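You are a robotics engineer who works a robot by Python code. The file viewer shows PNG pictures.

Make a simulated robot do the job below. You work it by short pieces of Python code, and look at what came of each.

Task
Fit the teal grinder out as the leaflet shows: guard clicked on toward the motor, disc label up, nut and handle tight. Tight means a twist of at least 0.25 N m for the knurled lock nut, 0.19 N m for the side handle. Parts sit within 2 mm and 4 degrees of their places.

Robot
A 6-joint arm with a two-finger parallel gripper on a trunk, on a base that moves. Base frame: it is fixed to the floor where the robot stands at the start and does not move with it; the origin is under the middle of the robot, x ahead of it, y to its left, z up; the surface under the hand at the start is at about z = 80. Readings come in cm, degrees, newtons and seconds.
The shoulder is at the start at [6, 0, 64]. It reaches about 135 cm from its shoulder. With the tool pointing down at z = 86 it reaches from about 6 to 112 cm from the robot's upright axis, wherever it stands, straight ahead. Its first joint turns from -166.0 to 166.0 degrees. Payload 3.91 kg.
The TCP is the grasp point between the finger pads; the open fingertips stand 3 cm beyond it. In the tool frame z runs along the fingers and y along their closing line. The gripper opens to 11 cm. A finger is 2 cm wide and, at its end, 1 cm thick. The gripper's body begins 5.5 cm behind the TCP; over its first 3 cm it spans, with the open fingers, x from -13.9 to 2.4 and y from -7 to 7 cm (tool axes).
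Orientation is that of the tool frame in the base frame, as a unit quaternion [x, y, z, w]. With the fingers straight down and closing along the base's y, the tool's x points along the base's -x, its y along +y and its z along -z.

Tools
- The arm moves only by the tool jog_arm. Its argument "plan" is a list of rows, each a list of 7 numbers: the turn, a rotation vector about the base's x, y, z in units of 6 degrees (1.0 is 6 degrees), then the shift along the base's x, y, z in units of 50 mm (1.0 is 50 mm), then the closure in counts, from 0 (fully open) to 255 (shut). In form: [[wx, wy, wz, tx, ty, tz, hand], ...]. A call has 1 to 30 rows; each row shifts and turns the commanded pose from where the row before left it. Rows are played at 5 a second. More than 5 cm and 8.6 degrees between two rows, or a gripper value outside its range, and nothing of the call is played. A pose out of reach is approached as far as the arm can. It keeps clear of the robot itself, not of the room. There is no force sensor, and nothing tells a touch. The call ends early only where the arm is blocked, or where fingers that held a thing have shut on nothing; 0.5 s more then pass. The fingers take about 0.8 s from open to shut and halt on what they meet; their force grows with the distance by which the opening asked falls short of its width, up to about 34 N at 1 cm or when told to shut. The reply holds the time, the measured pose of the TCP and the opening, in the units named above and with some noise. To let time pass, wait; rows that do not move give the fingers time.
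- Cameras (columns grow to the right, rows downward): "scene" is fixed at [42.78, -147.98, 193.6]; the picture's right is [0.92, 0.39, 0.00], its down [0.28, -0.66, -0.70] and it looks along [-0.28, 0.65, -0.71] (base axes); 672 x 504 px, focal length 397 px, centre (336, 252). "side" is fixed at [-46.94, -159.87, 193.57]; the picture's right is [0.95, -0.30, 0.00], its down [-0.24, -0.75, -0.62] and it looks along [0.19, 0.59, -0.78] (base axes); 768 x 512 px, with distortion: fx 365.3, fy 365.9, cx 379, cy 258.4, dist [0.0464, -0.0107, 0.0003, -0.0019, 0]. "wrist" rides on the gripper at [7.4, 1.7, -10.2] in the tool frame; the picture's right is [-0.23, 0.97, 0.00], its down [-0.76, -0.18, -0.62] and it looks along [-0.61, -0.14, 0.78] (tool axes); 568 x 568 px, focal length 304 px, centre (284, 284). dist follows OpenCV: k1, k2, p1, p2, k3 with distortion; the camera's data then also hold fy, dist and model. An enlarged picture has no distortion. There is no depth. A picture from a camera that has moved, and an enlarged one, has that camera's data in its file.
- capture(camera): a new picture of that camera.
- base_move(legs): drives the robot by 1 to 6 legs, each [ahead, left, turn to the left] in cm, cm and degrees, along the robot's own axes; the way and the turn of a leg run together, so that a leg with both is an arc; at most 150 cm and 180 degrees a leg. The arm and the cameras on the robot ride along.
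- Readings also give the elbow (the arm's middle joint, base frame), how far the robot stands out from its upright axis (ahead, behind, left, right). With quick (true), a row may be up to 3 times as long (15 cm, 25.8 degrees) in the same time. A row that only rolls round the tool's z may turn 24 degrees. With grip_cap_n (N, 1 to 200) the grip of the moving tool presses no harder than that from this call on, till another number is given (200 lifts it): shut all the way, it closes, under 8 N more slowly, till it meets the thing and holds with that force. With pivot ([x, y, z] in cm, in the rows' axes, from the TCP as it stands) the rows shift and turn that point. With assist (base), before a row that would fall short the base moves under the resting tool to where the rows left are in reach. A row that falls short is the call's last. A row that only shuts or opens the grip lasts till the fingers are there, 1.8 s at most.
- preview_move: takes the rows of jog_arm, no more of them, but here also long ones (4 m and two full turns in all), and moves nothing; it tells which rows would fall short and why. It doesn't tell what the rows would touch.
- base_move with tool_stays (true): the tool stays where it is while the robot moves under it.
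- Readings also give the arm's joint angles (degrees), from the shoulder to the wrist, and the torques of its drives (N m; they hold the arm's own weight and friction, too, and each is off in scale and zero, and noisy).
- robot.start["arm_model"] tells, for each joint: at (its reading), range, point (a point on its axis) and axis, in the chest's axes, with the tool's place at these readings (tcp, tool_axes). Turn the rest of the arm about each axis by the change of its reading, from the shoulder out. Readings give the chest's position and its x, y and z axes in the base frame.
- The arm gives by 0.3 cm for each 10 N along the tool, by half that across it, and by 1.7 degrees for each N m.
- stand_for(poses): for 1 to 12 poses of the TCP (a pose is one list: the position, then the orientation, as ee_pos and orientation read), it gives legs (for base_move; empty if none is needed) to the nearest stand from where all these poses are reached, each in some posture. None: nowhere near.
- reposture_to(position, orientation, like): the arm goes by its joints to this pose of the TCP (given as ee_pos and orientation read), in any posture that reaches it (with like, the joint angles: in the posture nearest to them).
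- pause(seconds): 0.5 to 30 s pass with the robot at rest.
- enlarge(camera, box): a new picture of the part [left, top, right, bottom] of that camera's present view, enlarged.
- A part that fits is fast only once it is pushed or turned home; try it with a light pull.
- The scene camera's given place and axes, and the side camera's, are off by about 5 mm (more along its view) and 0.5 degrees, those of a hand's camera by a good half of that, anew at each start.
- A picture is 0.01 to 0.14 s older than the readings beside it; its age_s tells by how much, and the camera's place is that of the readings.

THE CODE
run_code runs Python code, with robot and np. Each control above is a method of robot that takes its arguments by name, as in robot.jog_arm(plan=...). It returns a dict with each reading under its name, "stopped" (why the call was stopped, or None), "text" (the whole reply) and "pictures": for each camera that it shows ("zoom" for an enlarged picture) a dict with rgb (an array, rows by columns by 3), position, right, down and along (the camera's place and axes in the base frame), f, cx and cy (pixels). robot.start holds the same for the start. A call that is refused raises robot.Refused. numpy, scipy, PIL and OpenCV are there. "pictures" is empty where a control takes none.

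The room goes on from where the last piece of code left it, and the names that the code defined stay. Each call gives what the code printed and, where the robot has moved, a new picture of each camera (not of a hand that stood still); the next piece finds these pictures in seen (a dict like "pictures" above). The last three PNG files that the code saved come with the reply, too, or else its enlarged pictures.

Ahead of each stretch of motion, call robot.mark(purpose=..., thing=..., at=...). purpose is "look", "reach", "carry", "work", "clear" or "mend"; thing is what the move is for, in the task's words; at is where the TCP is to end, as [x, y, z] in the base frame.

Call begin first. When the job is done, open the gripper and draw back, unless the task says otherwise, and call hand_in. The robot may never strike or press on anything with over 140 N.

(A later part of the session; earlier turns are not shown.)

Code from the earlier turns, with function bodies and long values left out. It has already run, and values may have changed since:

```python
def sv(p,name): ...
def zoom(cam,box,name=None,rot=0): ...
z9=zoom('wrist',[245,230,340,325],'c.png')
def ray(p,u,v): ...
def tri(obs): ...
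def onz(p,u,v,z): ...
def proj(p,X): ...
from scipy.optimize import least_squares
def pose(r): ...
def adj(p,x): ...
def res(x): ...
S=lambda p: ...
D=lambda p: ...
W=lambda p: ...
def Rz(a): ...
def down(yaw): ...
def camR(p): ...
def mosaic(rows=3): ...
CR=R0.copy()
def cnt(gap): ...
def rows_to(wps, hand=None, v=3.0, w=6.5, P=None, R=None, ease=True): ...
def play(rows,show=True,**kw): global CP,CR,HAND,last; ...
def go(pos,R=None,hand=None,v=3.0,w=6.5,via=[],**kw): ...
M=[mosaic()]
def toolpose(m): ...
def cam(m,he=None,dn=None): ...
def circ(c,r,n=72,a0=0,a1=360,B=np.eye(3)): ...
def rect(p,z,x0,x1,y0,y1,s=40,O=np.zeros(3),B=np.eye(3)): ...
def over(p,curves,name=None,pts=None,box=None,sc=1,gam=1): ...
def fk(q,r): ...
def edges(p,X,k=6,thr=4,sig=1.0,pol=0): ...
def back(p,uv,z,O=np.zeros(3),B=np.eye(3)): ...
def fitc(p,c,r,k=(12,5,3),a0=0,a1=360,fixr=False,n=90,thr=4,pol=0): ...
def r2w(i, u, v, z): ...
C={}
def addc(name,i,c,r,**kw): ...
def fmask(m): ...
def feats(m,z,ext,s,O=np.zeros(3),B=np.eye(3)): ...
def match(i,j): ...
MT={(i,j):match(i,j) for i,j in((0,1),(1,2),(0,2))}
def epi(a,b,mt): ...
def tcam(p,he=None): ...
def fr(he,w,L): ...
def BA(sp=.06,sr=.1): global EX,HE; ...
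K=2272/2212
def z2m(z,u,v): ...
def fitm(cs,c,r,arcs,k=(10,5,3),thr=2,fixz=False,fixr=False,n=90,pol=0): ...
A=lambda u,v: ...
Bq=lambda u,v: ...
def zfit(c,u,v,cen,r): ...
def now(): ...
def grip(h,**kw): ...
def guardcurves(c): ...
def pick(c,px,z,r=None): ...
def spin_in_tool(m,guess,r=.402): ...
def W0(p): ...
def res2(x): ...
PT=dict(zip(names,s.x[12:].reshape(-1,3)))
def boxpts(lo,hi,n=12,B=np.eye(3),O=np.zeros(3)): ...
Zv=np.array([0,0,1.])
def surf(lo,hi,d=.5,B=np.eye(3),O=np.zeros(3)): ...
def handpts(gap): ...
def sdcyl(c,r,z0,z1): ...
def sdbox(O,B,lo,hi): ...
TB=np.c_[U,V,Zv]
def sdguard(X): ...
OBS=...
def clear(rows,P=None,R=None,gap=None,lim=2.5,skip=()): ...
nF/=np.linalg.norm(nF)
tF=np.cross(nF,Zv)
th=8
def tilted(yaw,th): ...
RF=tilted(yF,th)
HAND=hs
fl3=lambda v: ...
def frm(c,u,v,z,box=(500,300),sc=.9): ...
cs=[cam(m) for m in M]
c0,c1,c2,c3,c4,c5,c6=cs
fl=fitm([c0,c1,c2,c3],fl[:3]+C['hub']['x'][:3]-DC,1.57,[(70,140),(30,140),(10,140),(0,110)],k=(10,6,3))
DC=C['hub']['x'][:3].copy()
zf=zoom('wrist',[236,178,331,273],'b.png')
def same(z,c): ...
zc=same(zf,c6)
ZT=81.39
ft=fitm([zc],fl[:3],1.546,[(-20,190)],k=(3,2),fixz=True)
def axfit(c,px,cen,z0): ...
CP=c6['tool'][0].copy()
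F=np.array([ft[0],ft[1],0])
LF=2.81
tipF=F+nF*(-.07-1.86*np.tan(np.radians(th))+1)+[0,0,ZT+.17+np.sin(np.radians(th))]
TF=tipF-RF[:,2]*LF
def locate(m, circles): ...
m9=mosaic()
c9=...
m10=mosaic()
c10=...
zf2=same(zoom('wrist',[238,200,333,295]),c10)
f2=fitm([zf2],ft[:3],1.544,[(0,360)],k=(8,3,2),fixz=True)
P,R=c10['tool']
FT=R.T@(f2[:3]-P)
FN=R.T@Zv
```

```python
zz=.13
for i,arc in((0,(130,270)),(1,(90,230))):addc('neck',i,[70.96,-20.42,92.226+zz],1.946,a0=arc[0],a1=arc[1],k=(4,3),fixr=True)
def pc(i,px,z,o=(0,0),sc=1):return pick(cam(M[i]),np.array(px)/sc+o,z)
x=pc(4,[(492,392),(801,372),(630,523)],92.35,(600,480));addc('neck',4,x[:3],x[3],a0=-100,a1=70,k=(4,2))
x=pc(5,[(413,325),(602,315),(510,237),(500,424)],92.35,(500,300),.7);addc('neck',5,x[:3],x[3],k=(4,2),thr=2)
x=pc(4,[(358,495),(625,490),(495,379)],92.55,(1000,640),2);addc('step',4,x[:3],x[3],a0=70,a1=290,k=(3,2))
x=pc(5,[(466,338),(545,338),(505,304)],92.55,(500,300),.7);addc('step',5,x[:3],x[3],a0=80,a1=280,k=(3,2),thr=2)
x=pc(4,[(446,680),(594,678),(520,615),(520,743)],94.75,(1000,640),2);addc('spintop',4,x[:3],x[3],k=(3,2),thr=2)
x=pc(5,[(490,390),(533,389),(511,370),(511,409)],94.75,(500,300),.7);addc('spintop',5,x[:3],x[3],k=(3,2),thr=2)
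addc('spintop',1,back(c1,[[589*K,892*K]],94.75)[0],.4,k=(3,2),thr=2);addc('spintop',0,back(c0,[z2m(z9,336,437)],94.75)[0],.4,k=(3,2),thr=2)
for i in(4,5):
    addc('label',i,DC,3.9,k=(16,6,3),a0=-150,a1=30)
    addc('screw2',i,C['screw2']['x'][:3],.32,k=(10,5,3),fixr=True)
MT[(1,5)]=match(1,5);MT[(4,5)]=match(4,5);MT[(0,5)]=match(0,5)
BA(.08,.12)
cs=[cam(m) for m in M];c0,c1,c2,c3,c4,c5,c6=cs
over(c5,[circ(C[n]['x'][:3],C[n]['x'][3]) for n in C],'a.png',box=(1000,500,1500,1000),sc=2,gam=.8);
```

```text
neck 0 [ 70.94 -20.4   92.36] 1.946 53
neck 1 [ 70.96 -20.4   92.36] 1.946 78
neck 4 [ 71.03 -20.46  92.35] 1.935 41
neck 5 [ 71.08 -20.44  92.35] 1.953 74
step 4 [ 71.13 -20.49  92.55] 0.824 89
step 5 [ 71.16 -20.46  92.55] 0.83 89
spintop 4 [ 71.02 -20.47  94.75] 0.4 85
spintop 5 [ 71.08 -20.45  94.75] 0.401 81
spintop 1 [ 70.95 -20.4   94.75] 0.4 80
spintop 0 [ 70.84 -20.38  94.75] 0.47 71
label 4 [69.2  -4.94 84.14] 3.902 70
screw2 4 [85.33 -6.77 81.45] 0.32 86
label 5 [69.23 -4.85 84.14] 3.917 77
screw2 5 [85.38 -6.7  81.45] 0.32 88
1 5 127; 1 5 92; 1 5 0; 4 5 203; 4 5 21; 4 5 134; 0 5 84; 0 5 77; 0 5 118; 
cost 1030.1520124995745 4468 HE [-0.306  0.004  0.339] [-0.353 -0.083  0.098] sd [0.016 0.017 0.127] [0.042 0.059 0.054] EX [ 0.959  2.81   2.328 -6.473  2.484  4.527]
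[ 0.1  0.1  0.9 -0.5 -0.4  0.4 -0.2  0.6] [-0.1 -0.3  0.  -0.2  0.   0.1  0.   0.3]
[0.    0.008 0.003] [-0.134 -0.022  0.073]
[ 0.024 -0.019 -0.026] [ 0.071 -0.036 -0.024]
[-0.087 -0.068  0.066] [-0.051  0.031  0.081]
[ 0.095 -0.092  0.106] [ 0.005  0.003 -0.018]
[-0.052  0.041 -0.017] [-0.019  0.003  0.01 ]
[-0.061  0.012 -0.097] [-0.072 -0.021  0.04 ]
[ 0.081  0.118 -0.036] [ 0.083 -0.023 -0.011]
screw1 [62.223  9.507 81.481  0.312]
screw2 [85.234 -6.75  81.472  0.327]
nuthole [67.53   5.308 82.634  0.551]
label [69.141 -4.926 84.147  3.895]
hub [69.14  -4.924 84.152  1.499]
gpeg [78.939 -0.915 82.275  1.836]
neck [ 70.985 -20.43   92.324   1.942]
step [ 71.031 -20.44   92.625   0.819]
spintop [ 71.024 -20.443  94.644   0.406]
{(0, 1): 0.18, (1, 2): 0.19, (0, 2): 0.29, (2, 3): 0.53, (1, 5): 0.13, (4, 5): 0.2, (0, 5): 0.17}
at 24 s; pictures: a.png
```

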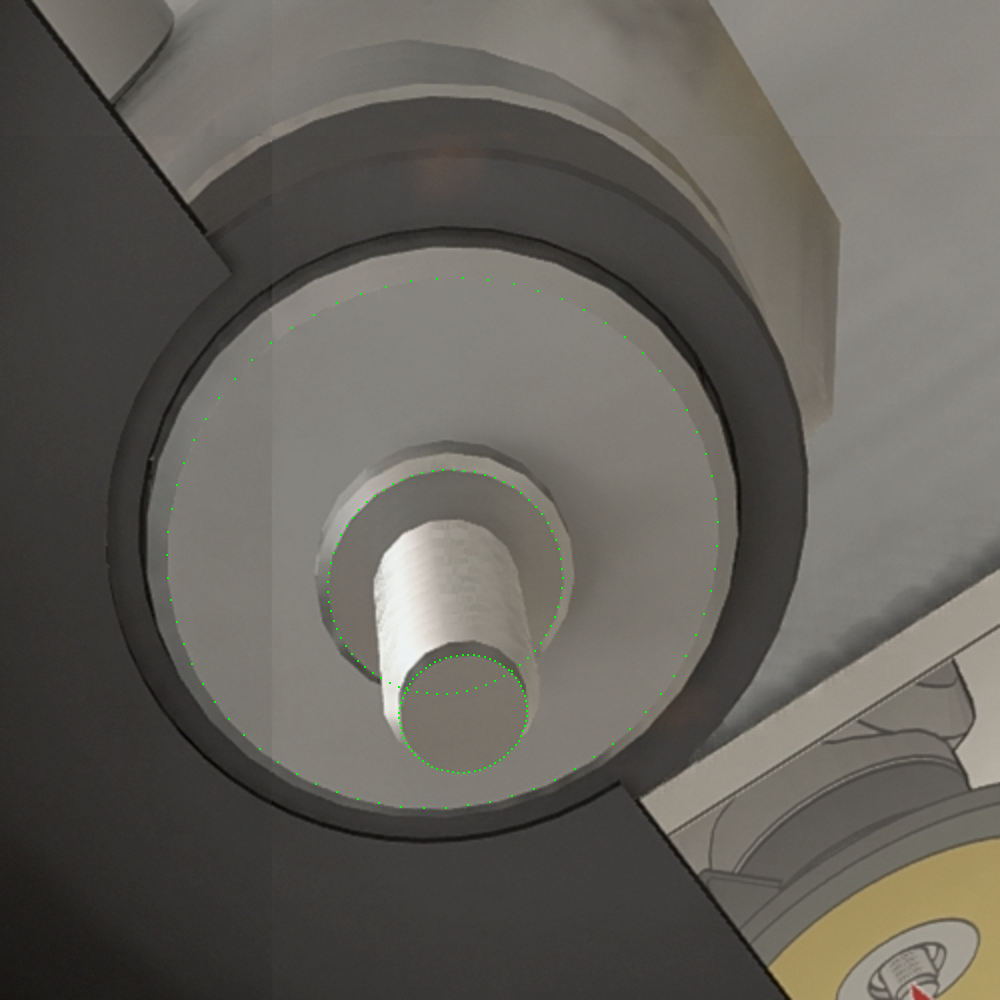

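```python
SP=np.array([70.987,-20.43]);SP3=np.array([*SP,0]);DC=C['hub']['x'][:3].copy()
RP=tilted(-100,8);HP=SP3+[0,0,96.2]-RP@FT
p1=CP+[0,0,.6];p2=p1+nF*1.8+tF*1.2+[0,0,.15]
ra=rows_to([(p1,RF),(p2,RF),(p2+[0,0,2.9],RF)],v=.8)
rb=rows_to([(p2+[0,-.5,6],RF),([71.4,-7,96.5],RP),(HP+[0,4,1.6],RP),(HP+[0,.4,1.0],RP),(HP,RP)],P=p2+[0,0,2.9],R=RF,v=2.6)
clear(ra+rb,gap=3.1)
robot.mark(purpose='carry',thing='flange',at=fl3(HP-[0,0,2.68]))
r=play(ra+rb);now()
m11=mosaic();c11=cam(m11);P,R=c11['tool'];zf3=zoom('wrist',[238,200,333,295])
over(c11,[circ(P+R@FT,1.55),circ([*SP,92.32],1.942),circ([*SP,92.72],.82),circ([*SP,94.72],.4)],'a.png',box=(500,400,1900,1500),sc=.9,gam=.7)
zoom('scene',[515,215,563,251],'b.png');zoom('side',[500,108,542,136],'c.png');
```

```text
21 rows {('cam', 'handle'): (1.82, 0), ('fing', 'table'): (1.53, 0), ('fing', 'tray'): (0.29, 0), ('fing', 'disc'): (0.03, 0), ('fing', 'nut'): (0.49, 4), ('body', 'handle'): (1.82, 3), ('fing', 'peg'): (1.93, 4), ('fing', 'spindle'): (1.52, 20)}
t 29.2 pos [ 71.18 -19.38  98.56] err [-0.02 -0.    0.05] rot err [-0.04  0.2  -0.02] gap 3.05 stop None 
  q [14.1, 7.7, 0.0, 90.3, -8.1, 81.5, 87.1] tq [0.53, -37.47, 1.82, -20.33, 0.02, 0.15, 0.08]
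cam-tool [ 71.13 -19.42  98.54] d [-0.07 -0.05  0.03] drot [-0.1   0.06 -0.06]
at 29 s; pictures: scene, wrist, side, a.png, b.png, c.png
```

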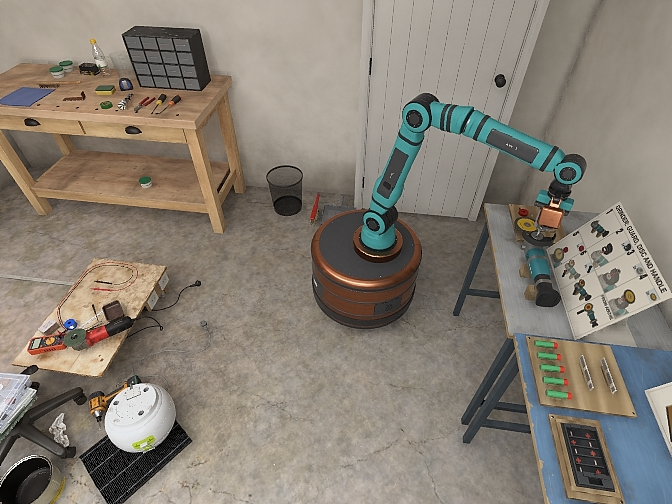

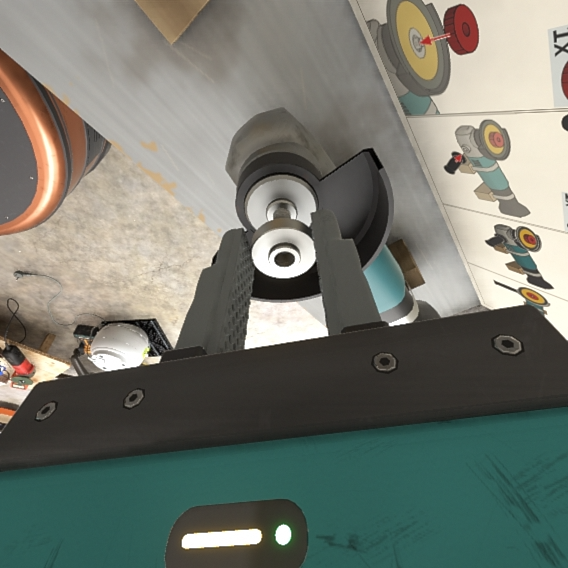

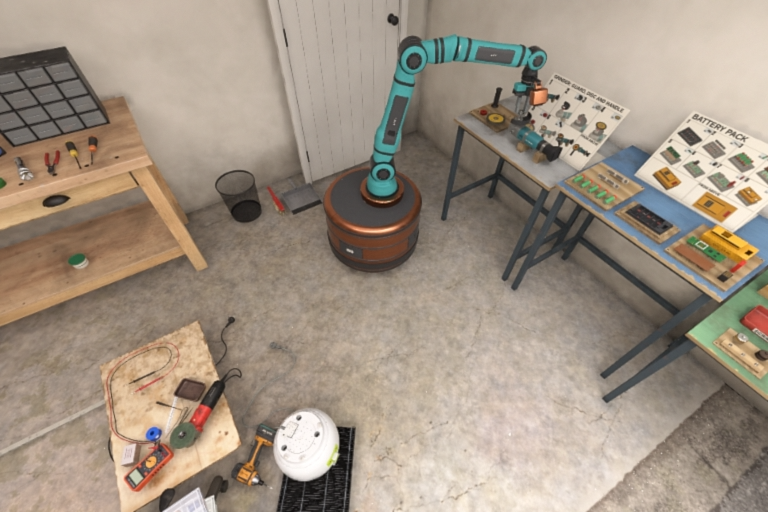

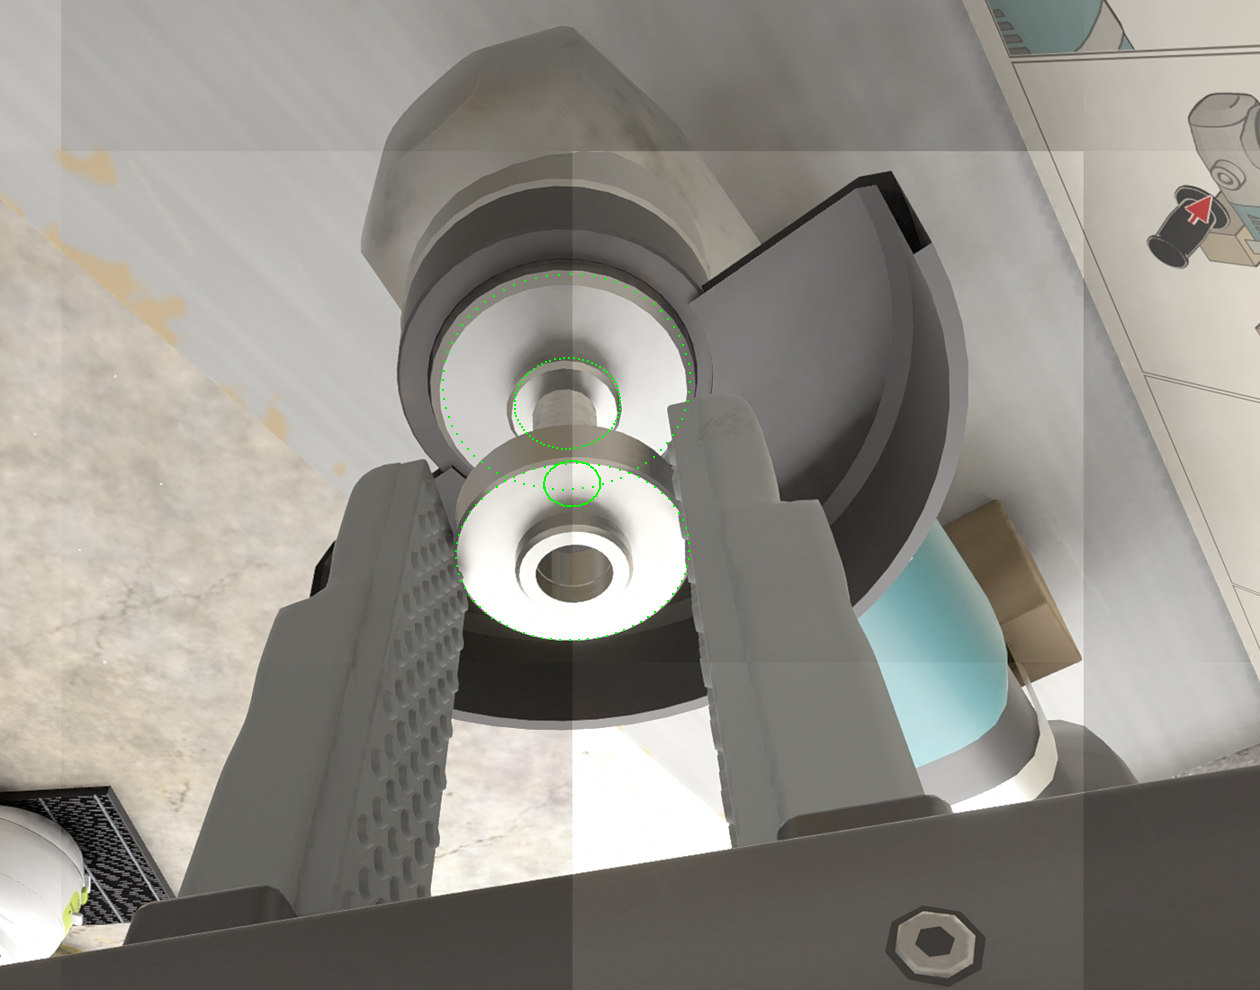

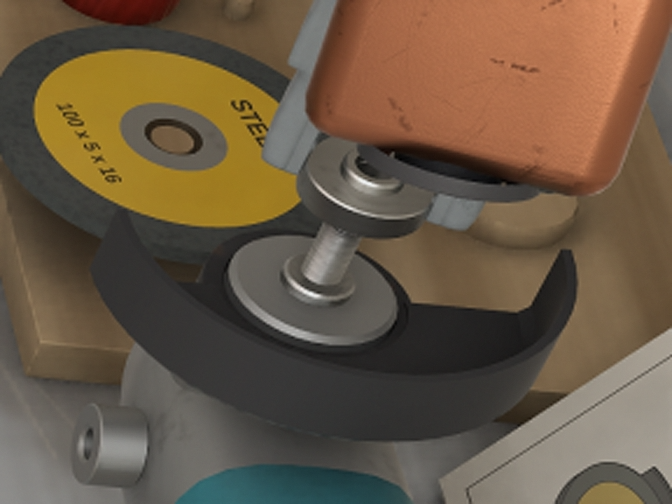

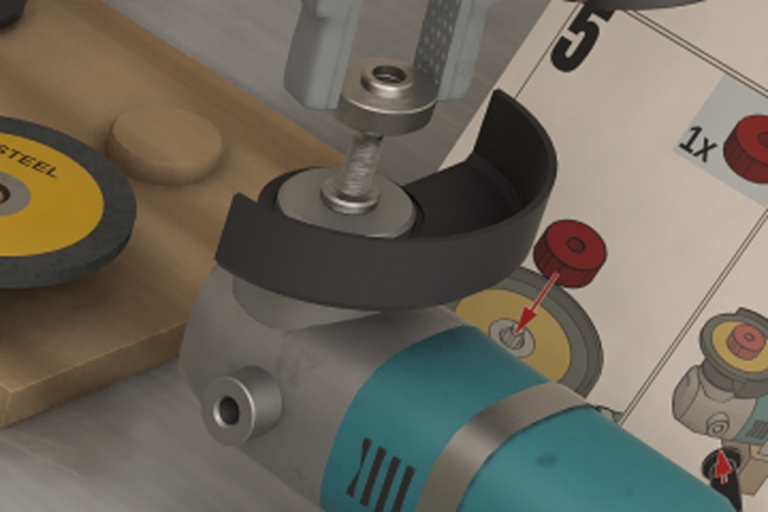

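```python
M.append(m11)
x=pc(7,[(442,390),(688,385),(570,284)],92.324,(500,400),.9);addc('neck',7,x[:3],x[3],a0=-15,a1=200,k=(4,2),thr=2)
addc('gwall',5,[*SP,94.33],5.69,a0=-135,a1=10,k=(8,4,2))
addc('gwall',7,[*x[:2],94.33],5.69,a0=-125,a1=0,k=(8,4,2),fixr=True)
MT[(1,7)]=match(1,7);MT[(5,7)]=match(5,7);MT[(0,7)]=match(0,7)
BA(.08,.12);c7=cam(M[7]);P,R=c7['tool'];NK=C['neck']['x'].copy()
z3=same(zf3,c7);fw=P+R@FT
f3=fitm([z3],fw,1.55,[(0,360)],k=(6,3,2),fixz=True);f3b=fitm([z3],fw+[0,0,.32],.72,[(0,360)],k=(6,3,2),fixz=True);f3h=fitm([z3],fw+[0,0,.32],.52,[(0,360)],k=(6,3,2),fixz=True)
f3c=fitm([z3],fw-[0,0,.75],1.6,[(20,150)],k=(6,3,2),fixz=True,fixr=True)
print('neck',NK,'offset',(f3h[:2]-NK[:2]).round(3))
sa=S(zoom('scene',[515,215,563,251]));sb=D(zoom('side',[500,108,542,136]))
def shiftfit(p,circles,k=(8,4,2)):
    q=dict(p)
    for kk in k:
        rows=[];b=[]
        for x,r,a0,a1 in circles:
            e=edges(q,circ(x,r,70,a0,a1),kk,2,sig=1.5);uv=proj(q,circ(x,r,720));t=np.gradient(uv,axis=0);n=np.c_[t[:,1],-t[:,0]];n/=np.linalg.norm(n,axis=1)[:,None]
            for a in e:i=np.argmin(((uv-a)**2).sum(1));rows.append(n[i]);b.append(n[i]@(a-uv[i]))
        s=least_squares(lambda d:np.array(rows)@d-b,[0,0],loss='cauchy');q['cx']+=s.x[0];q['cy']+=s.x[1]
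    return q
GW=C['gwall']['x'].copy()
for p,nm in((sa,'b.png'),(sb,'c.png')):
    q=shiftfit(p,[(NK[:3]-[0,0,.15],2.1,0,360)]);print(q['cx']-p['cx'],q['cy']-p['cy'])
    c_=proj(q,f3[:3])[0];over(q,[circ(NK[:3]-[0,0,.15],2.1),circ(f3[:3],1.6,40),circ(f3[:3]-[0,0,.8],1.6,40),circ(f3h[:3],.52,20)],nm,box=(c_[0]-160,c_[1]-60,c_[0]+100,c_[1]+190),sc=3)
over(z3,[circ(x[:3],x[3]) for x in(f3,f3b,f3h,f3c)],'a.png',sc=1.6);
```

```text
neck 7 [ 70.87 -20.56  92.32] 1.95 87
gwall 5 [ 70.99 -20.43  94.33] 5.696 78
gwall 7 [ 70.88 -20.6   94.33] 5.69 63
1 7 12; 1 7 184; 1 7 0; 5 7 34; 5 7 183; 5 7 0; 0 7 4; 0 7 75; 0 7 0; 
cost 1184.9407880223034 5194 HE [-0.307  0.011  0.311] [-0.337 -0.07   0.114] sd [0.014 0.016 0.125] [0.039 0.05  0.052] EX [ 0.959  2.785  2.318 -6.494  2.489  4.536]
[ 0.2  0.2  1.1 -0.4 -0.6  0.4 -0.3  0.7] [ 0.  -0.4 -0.1 -0.2 -0.   0.2  0.1  0.4]
[-0.01   0.011  0.008] [-0.138 -0.03   0.061]
[ 0.013 -0.023 -0.022] [ 0.067 -0.036 -0.041]
[-0.095 -0.081  0.067] [-0.054  0.044  0.069]
[ 0.084 -0.113  0.11 ] [ 0.004  0.012 -0.03 ]
[-0.069  0.031 -0.01 ] [-0.025 -0.005 -0.   ]
[-0.078  0.003 -0.091] [-0.078 -0.029  0.03 ]
[ 0.066  0.092 -0.033] [ 0.064 -0.034 -0.02 ]
[ 0.089  0.081 -0.029] [0.056 0.068 0.067]
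screw1 [62.218  9.49  81.514  0.312]
screw2 [85.215 -6.774 81.506  0.327]
nuthole [67.522  5.29  82.668  0.551]
label [69.127 -4.942 84.182  3.894]
hub [69.126 -4.94  84.186  1.498]
gpeg [78.924 -0.938 82.31   1.835]
neck [ 70.964 -20.439  92.363   1.942]
step [ 71.008 -20.449  92.668   0.819]
spintop [ 71.002 -20.451  94.684   0.405]
gwall [ 70.967 -20.445  94.376   5.688]
{(0, 1): 0.17, (1, 2): 0.19, (0, 2): 0.29, (2, 3): 0.53, (1, 5): 0.13, (4, 5): 0.2, (0, 5): 0.16, (1, 7): 0.17, (5, 7): 0.16, (0, 7): 0.17}
[ 71.001 -20.409  96.204   1.553] inl 82 84
[ 71.002 -20.404  96.524   0.721] inl 68 72
[ 71.003 -20.406  96.524   0.511] inl 90 90
[ 71.002 -20.402  95.454   1.6  ] inl 88 90
neck [ 70.96387964 -20.43905097  92.36334443   1.94193299] offset [0.039 0.033]
0.14017190494132592 1.3842216245075178
-0.8751582774768849 2.3720030067047446
at 29 s; pictures: b.png, c.png, a.png
```

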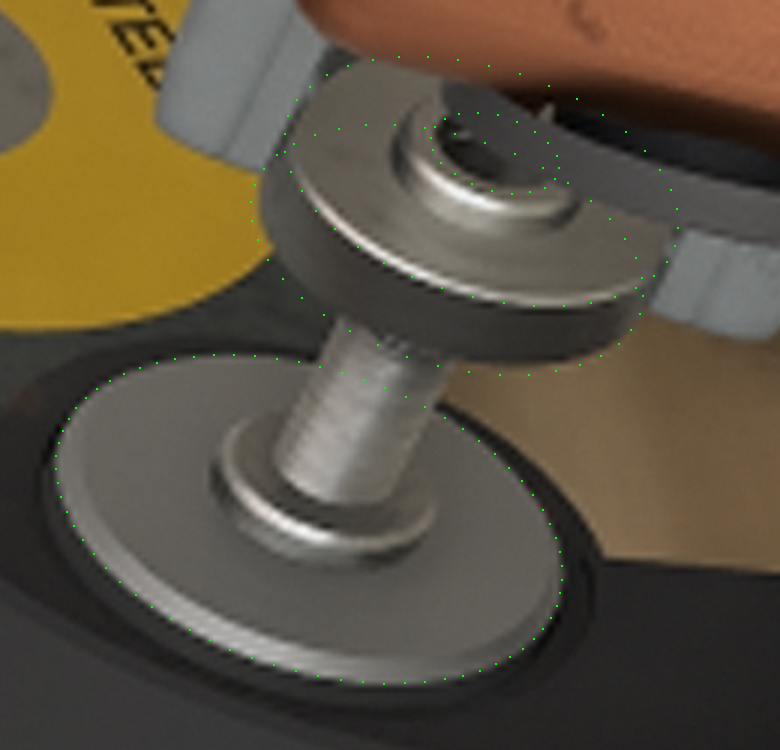

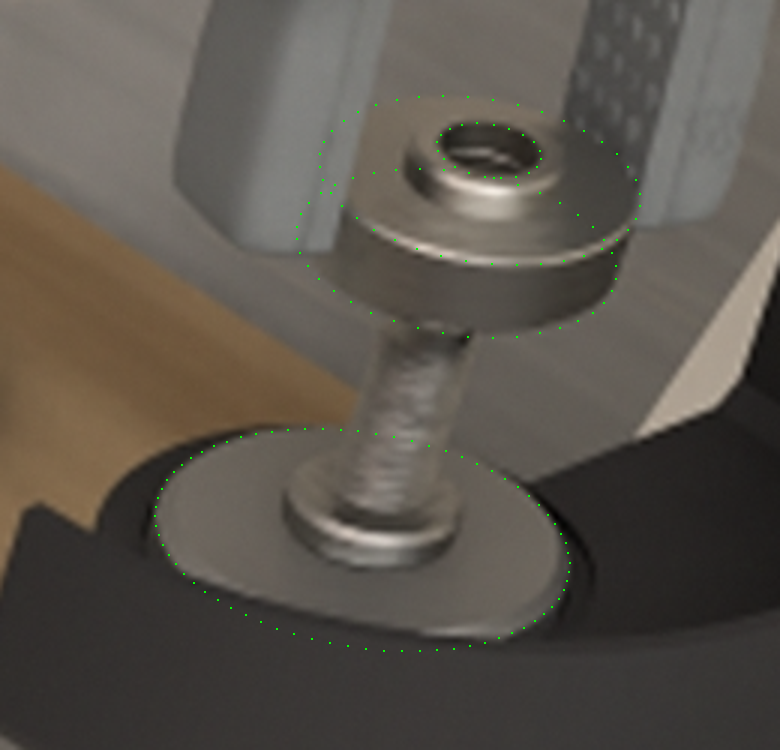

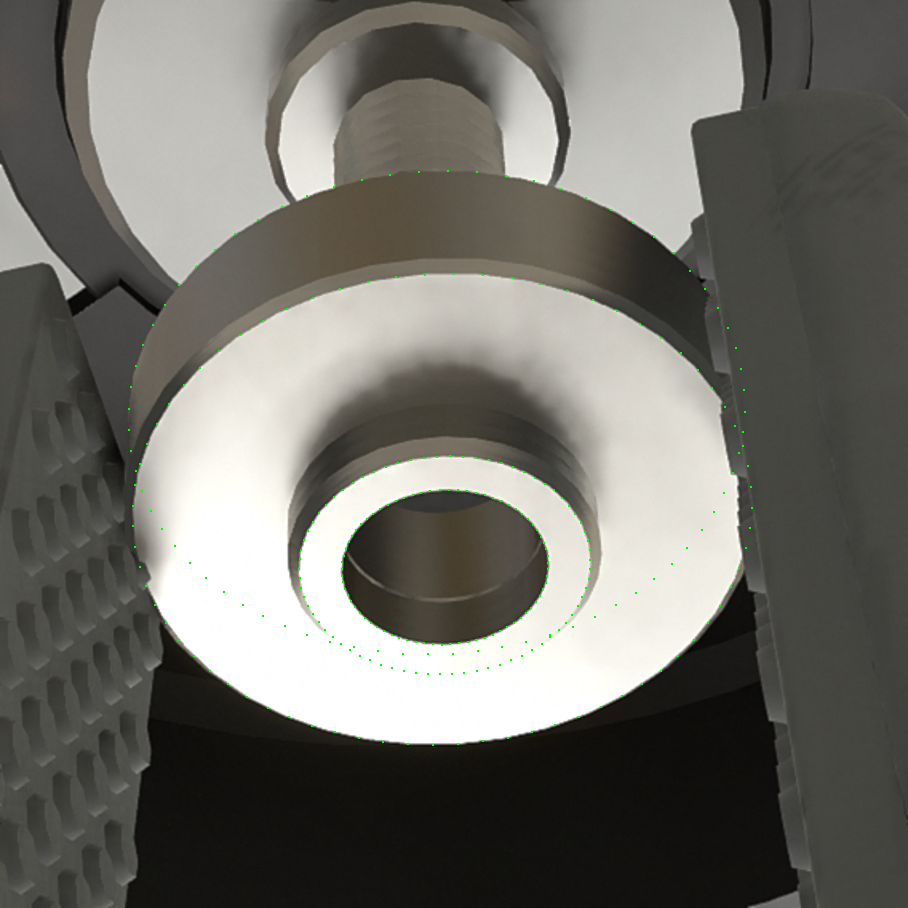

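```python
SP=NK[:2].copy();SP3=np.array([*SP,0]);FT=R.T@(f3[:3]-P);CP=P.copy()
r=go(CP+[-.04,-.03,-.52],v=.4);now()
GC=[(NK[:3],NK[3],-15,200),(GW[:3],GW[3],-125,-85),(GW[:3],GW[3],-40,0)]
def chk(T,circles=None):
    m=mosaic();m['dn']=M[7]['dn'];c=locate(m,circles or GC);P,R=c['tool'];print('part',(P+R@T-SP3).round(3));return c
c=chk(FT)
```

```text
t 30.1 pos [ 71.11 -19.41  97.87] err [-0.07 -0.04 -0.12] rot err [-0.04  0.2  -0.02] gap 3.05 stop None 
  q [14.2, 7.7, 0.0, 90.9, -8.1, 80.9, 87.1] tq [0.99, -37.71, 1.5, -20.97, -0.08, 0.06, -0.11]
cam-tool [ 71.04 -19.4   97.96] d [-0.14 -0.02 -0.03] drot [ 0.02  0.1  -0.05]
loc [0.128 0.059 0.043] [-0.04  0.07  0.  ] inl 248 250 tool-CP [-0.015  0.036  0.017]
part [-2.0000e-02  3.8000e-02  9.5701e+01]
at 30 s; pictures: scene, wrist, side, 286_zoom.png, 287_zoom.png, 288_zoom.png
```

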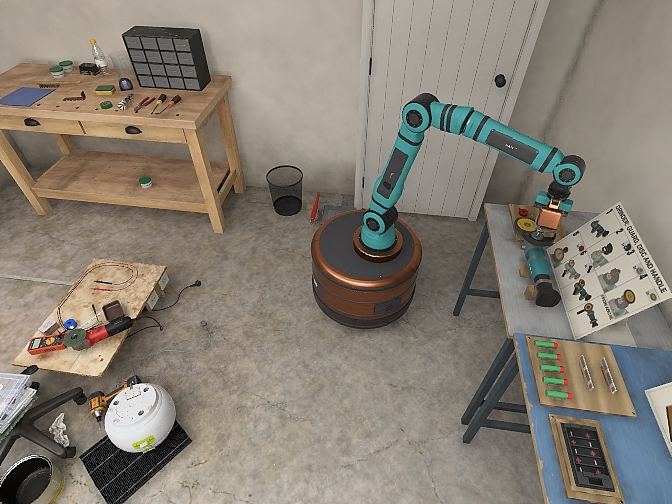

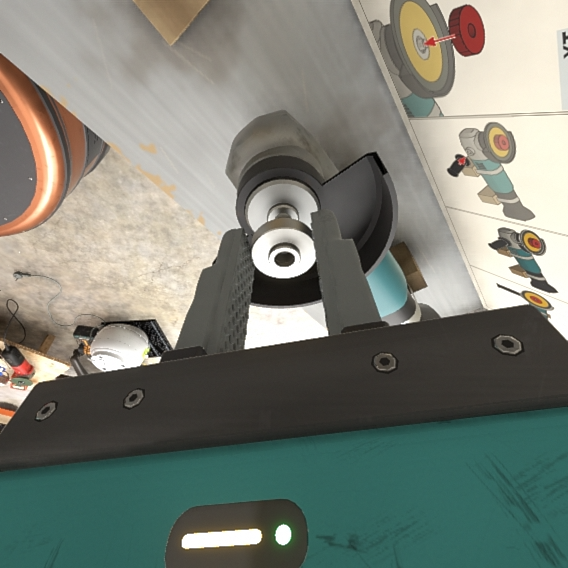

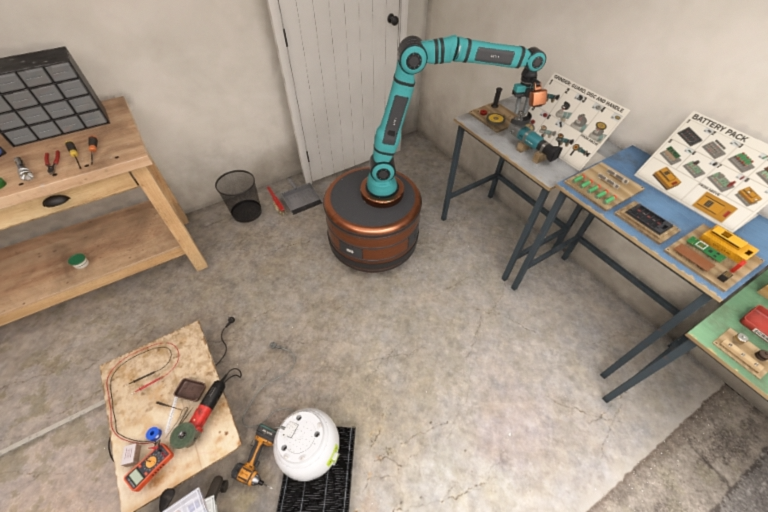

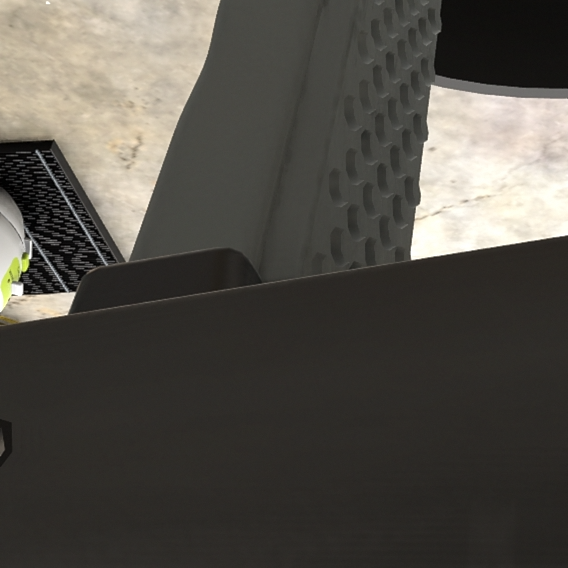

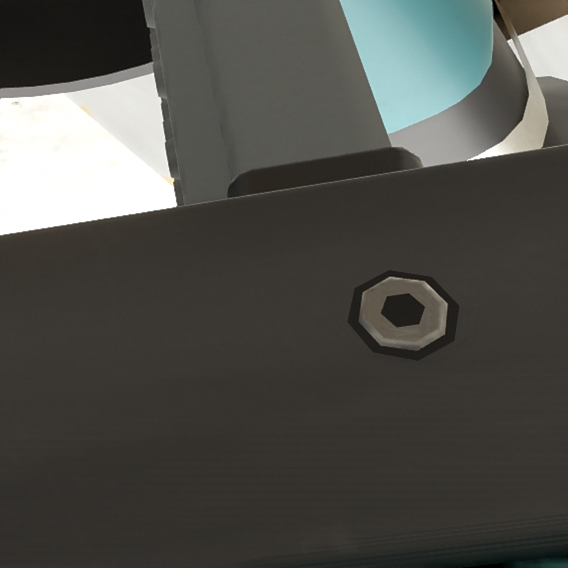

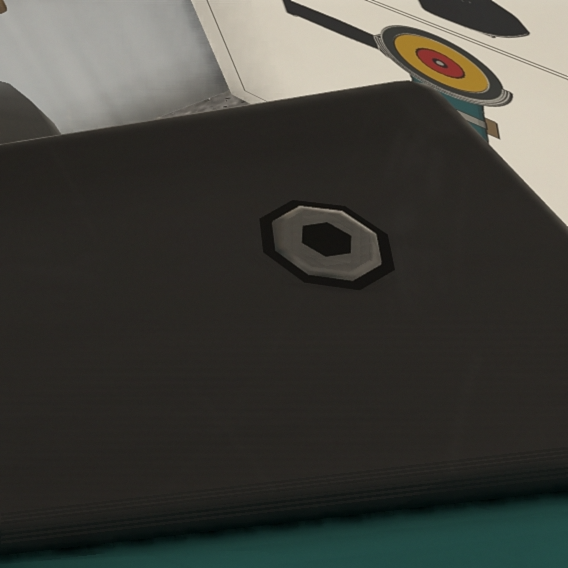

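```python
r=go(CP+[.01,-.035,-.6],v=.2,via=[(CP+[.01,-.035,-.12],CR)]);now();c=chk(FT);P,R=c['tool']
over(c,[circ(P+R@FT,1.55),circ(P+R@FT+[0,0,.32],.72),circ(NK[:3],NK[3])],'a.png',box=(900,700,1400,1200),sc=1.6);
```

```text
t 31.2 pos [ 71.14 -19.38  97.49] err [-0.05  0.03  0.1 ] rot err [-0.04  0.2  -0.02] gap 3.05 stop None 
  q [14.2, 7.7, 0.0, 91.4, -8.2, 80.4, 87.2] tq [0.96, -38.84, 1.71, -20.59, 0.26, 0.3, -0.03]
cam-tool [ 71.03 -19.41  97.43] d [-0.16 -0.    0.04] drot [-0.    0.1  -0.05]
loc [0.131 0.049 0.03 ] [-0.1   0.06  0.  ] inl 232 243 tool-CP [-0.032  0.049  0.066]
part [-2.7000e-02  1.2000e-02  9.5152e+01]
at 31 s; pictures: scene, wrist, side, a.png
```

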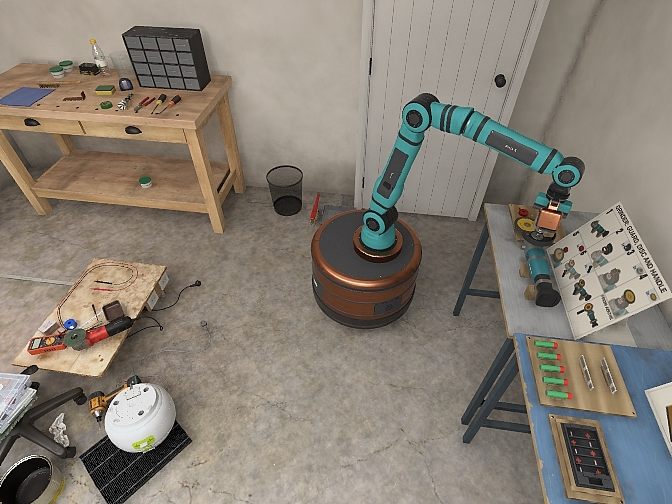

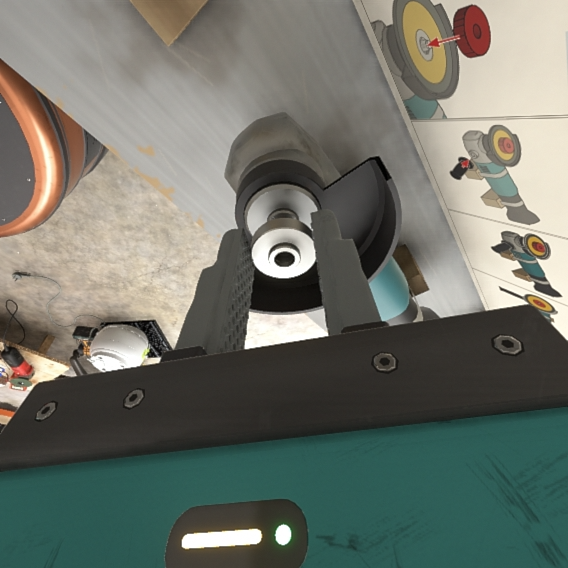

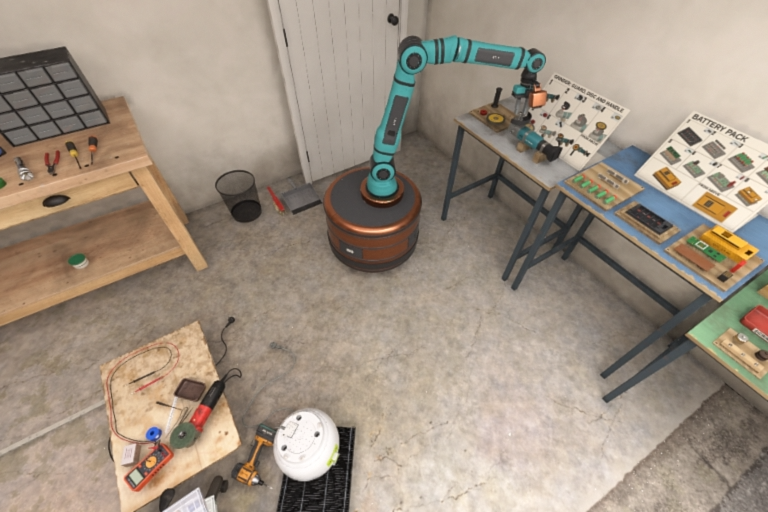

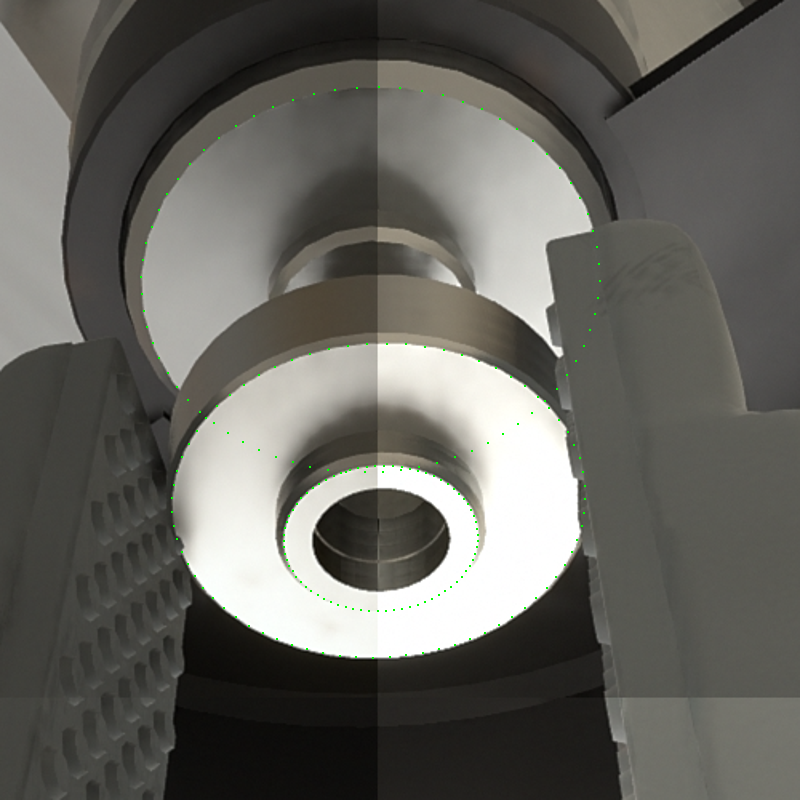

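```python
r=go(CP+[.015,-.005,-1.75],v=.45);now();c=chk(FT,[(NK[:3],NK[3],50,150),(GW[:3],GW[3],-120,-85),(GW[:3],GW[3],-30,5)]);P,R=c['tool']
over(c,[circ(P+R@FT,1.55),circ(P+R@FT+[0,0,.32],.72),circ(NK[:3],NK[3]),circ([*SP,94.76],.4)],'a.png',box=(900,700,1400,1200),sc=1.6)
zoom('side',[500,108,542,136],'c.png');
```

```text
t 32.3 pos [ 71.07 -19.39  95.85] err [-0.14  0.02  0.21] rot err [-0.04  0.2  -0.02] gap 3.05 stop None 
  q [14.2, 7.9, 0.0, 92.9, -8.2, 78.7, 87.4] tq [-0.17, -36.69, 1.57, -19.36, -0.1, 0.03, -0.05]
cam-tool [ 71.08 -19.45  95.86] d [-0.13 -0.03  0.22] drot [-0.12  0.03 -0.06]
loc [ 0.042 -0.166  0.015] [0.01 0.17 0.  ] inl 146 195 tool-CP [-0.087 -0.199  0.235]
part [-6.9000e-02 -2.4100e-01  9.3571e+01]
at 32 s; pictures: scene, wrist, side, a.png, c.png
```

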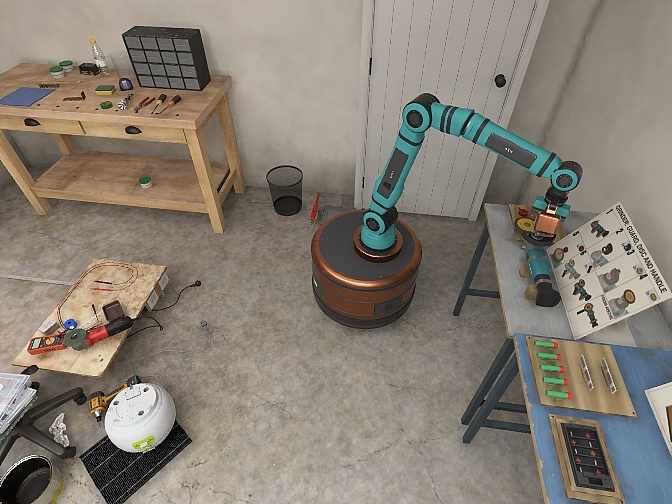

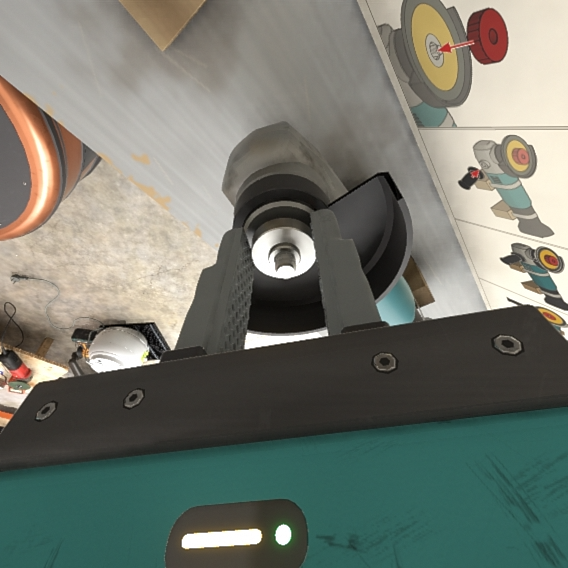

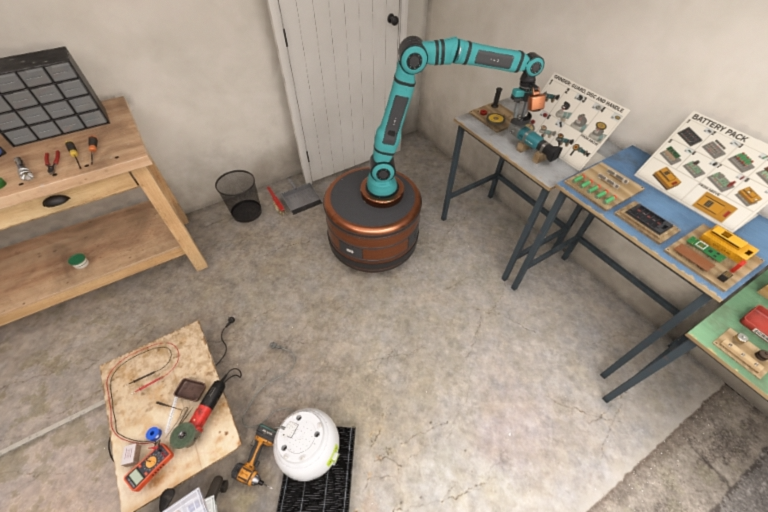

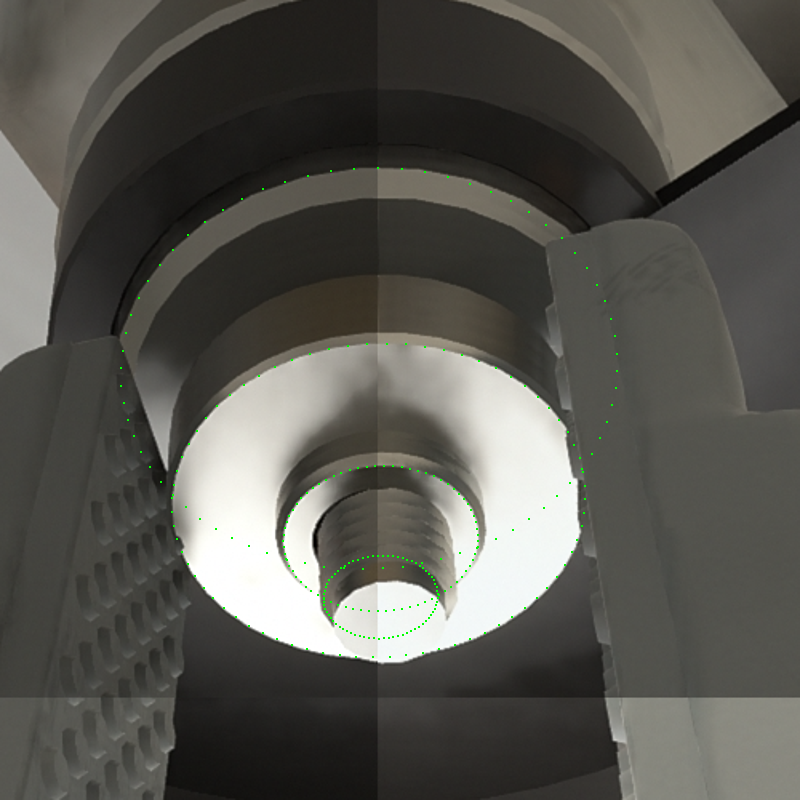

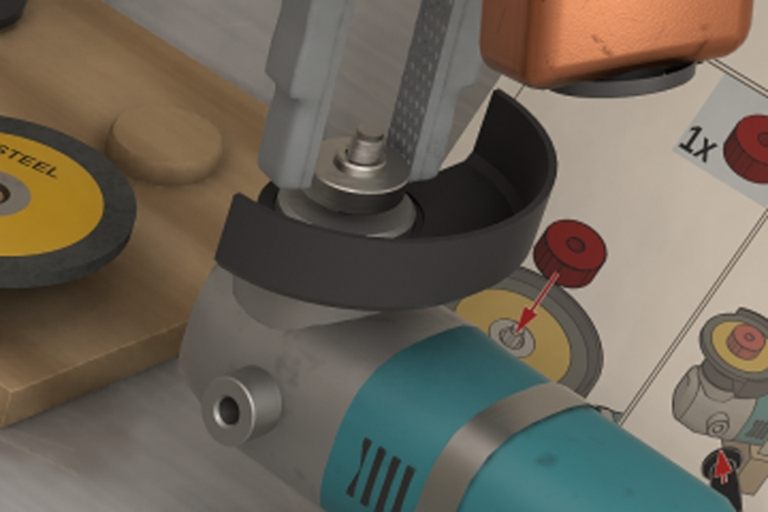

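```python
DC=C['hub']['x'][:3].copy();NUT=C['nuthole']['x'][:3].copy();ZT=81.45;LF=2.785
def sdguard(X):
    Y=(X-SP3)@TB;rr=np.hypot(Y[:,0],Y[:,1]);d=np.where(Y[:,1]<0,abs(rr-5.55)-.15,np.hypot(np.maximum(abs(abs(Y[:,0])-5.55)-.15,0),Y[:,1]))
    b=np.maximum(92-Y[:,2],Y[:,2]-94.4);return np.minimum(np.maximum(d,b),0)+np.hypot(np.maximum(d,0),np.maximum(b,0))
OBS.update(table=sdbox(np.array([51.32,8.61,0]),TB,[0,-70,77],[50,0,80.2]),tray=sdbox(np.array([61.25,10.0,0]),TB,[0,-23,80],[20.2,0,ZT]),handle=sdcyl(PT['htop'],1.7,81,91.3),
 disc=sdcyl(DC,5,83.68,84.19),nut=sdcyl(NUT,2.05,81,82.7),peg=sdcyl(PT['peg1'],.45,81,82.05),gpeg=sdcyl(C['gpeg']['x'],2,81,82.35),motor=sdbox(SP3,TB,[-3.5,-28,80],[3.5,4.5,90.3]),
 neck=sdcyl(SP,2.7,85,92.36),spindle=sdcyl(SP,.5,90,94.76),flange=sdcyl(SP,1.6,90,93.57),guard=sdguard)
for y in(-50,-60,-76,-90,-100,-110,-120,-130):
    Rd=down(y);T=DC+Rd[:,0]*1.25;T[2]=86.25;print(y,end=' ');clear([[0]*7],T,Rd,gap=11)
cs=[cam(m) for m in M];c0,c1,c2,c3,c4,c5,c6,c7=cs
a=back(c5,np.array([(294,106),(660,572)])/.7+[500,300],94.376);print(((a-SP3)@TB).round(3))
a=back(c7,np.array([(931,243)])/.9+[500,400],94.376);print(((a-SP3)@TB).round(3))
```

```text
-50 1 rows {('box', 'motor'): (1.25, 0), ('box', 'neck'): (2.07, 0), ('fing', 'tray'): (1.94, 0), ('fing', 'disc'): (0.51, 0)}
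-60 1 rows {('box', 'motor'): (1.25, 0), ('box', 'neck'): (0.2, 0), ('box', 'spindle'): (2.4, 0), ('box', 'flange'): (1.3, 0), ('fing', 'tray'): (1.94, 0), ('fing', 'disc'): (0.51, 0)}
-76 1 rows {('box', 'motor'): (1.25, 0), ('box', 'neck'): (0.14, 0), ('box', 'spindle'): (2.34, 0), ('box', 'flange'): (1.24, 0), ('fing', 'tray'): (1.94, 0), ('fing', 'disc'): (0.51, 0), ('fing', 'gpeg'): (2.23, 0)}
-90 1 rows {('box', 'motor'): (1.25, 0), ('box', 'neck'): (0.15, 0), ('box', 'spindle'): (2.35, 0), ('box', 'flange'): (1.25, 0), ('fing', 'tray'): (1.94, 0), ('fing', 'disc'): (0.51, 0), ('fing', 'gpeg'): (2.02, 0)}
-100 1 rows {('box', 'motor'): (1.25, 0), ('box', 'neck'): (-0.3, 0), ('box', 'spindle'): (1.9, 0), ('box', 'flange'): (0.8, 0), ('fing', 'tray'): (1.94, 0), ('fing', 'disc'): (0.51, 0), ('fing', 'gpeg'): (2.42, 0)}
-110 1 rows {('box', 'motor'): (1.25, 0), ('box', 'neck'): (0.77, 0), ('box', 'flange'): (1.87, 0), ('fing', 'tray'): (1.94, 0), ('fing', 'disc'): (0.51, 0)}
-120 1 rows {('box', 'motor'): (1.25, 0), ('fing', 'tray'): (1.94, 0), ('fing', 'disc'): (0.51, 0)}
-130 1 rows {('box', 'motor'): (2.26, 0), ('fing', 'tray'): (1.94, 0), ('fing', 'disc'): (0.51, 0)}
[[-5.6690e+00 -4.5000e-02  9.4376e+01]
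 [ 5.6460e+00  7.0000e-03  9.4376e+01]]
[[5.6770e+00 3.8000e-02 9.4376e+01]]
at 32 s; pictures: none, as the robot has not moved
```

```python
Rd=down(-122);TD=DC+Rd[:,0]*1.22;TD[2]=86.25;HD=TD+[0,0,1.7]
hs=HAND;HAND=cnt(4.4);up=CP+[0,0.2,4.0]
ra=rows_to([(up,CR)],v=2.2)[:-1];pe=CP+5*np.sum(np.array(ra)[:,3:6],0)
rb=rows_to([(up+[0,1.5,.6],CR),([70.5,-9,98],tilted(-113,3)),(HD+[0,-.5,5.5],Rd),(HD+[0,0,3],Rd),(HD,Rd)],0,P=pe,v=2.8)
for i,x in enumerate(rb):x[6]=max(0.,cnt(4.4)*(1-(i+1)/5))
HAND=hs;clear(ra+rb)
robot.mark(purpose='clear',thing='flange',at=fl3(up))
play([[0,0,0,0,0,0,cnt(4.4)]]+ra)
m12=mosaic();over(m12,[],'b.png',box=(800,500,1500,1100),sc=1.2)
robot.mark(purpose='reach',thing='disc',at=fl3(TD))
play(rb);now()
m13=mosaic();m13['dn']=M[6]['dn'];c13=locate(m13,[(DC,3.894,0,360),(DC,1.498,0,360),(NUT,.551,0,360)]);P,R=c13['tool'];print(R.T@(DC-P))
over(c13,[circ(DC,5),circ(DC,3.894),circ(DC,1.5),circ(NUT,.551)],'a.png',box=(300,200,2000,1450),sc=.7);
```

```text
12 rows {('fing', 'neck'): (0.64, 0), ('fing', 'spindle'): (1.64, 0), ('fing', 'guard'): (1.41, 0), ('fing', 'flange'): (0.54, 0), ('fing', 'disc'): (1.03, 11)}
t 33.7 pos [ 71.1  -19.15  98.53] err [-0.11  0.11 -0.11] rot err [-0.04  0.2  -0.02] gap 4.42 stop None 
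  q [14.0, 7.6, 0.0, 90.3, -8.2, 81.6, 87.2] tq [0.83, -36.77, 1.72, -20.1, 0.06, 0.18, -0.11]
t 36.5 pos [69.65 -3.85 88.02] err [-0.12  0.05  0.07] rot err [-0.07  0.36 -0.1 ] gap 11.04 stop None 
  q [3.4, 5.6, 0.0, 103.8, -0.2, 70.8, 118.7] tq [1.35, -33.78, 1.5, -20.0, 0.25, 0.22, -0.07]
cam-tool [69.62 -3.75 88.03] d [-0.15  0.16  0.08] drot [-0.21  0.28 -0.13]
loc [ 0.08  -0.074  0.029] [0.04 0.07 0.07] inl 243 266 tool-CP [-0.073  0.081  0.106]
[-1.2283053   0.12016485  3.87601657]
at 37 s; pictures: scene, wrist, side, b.png, a.png
```

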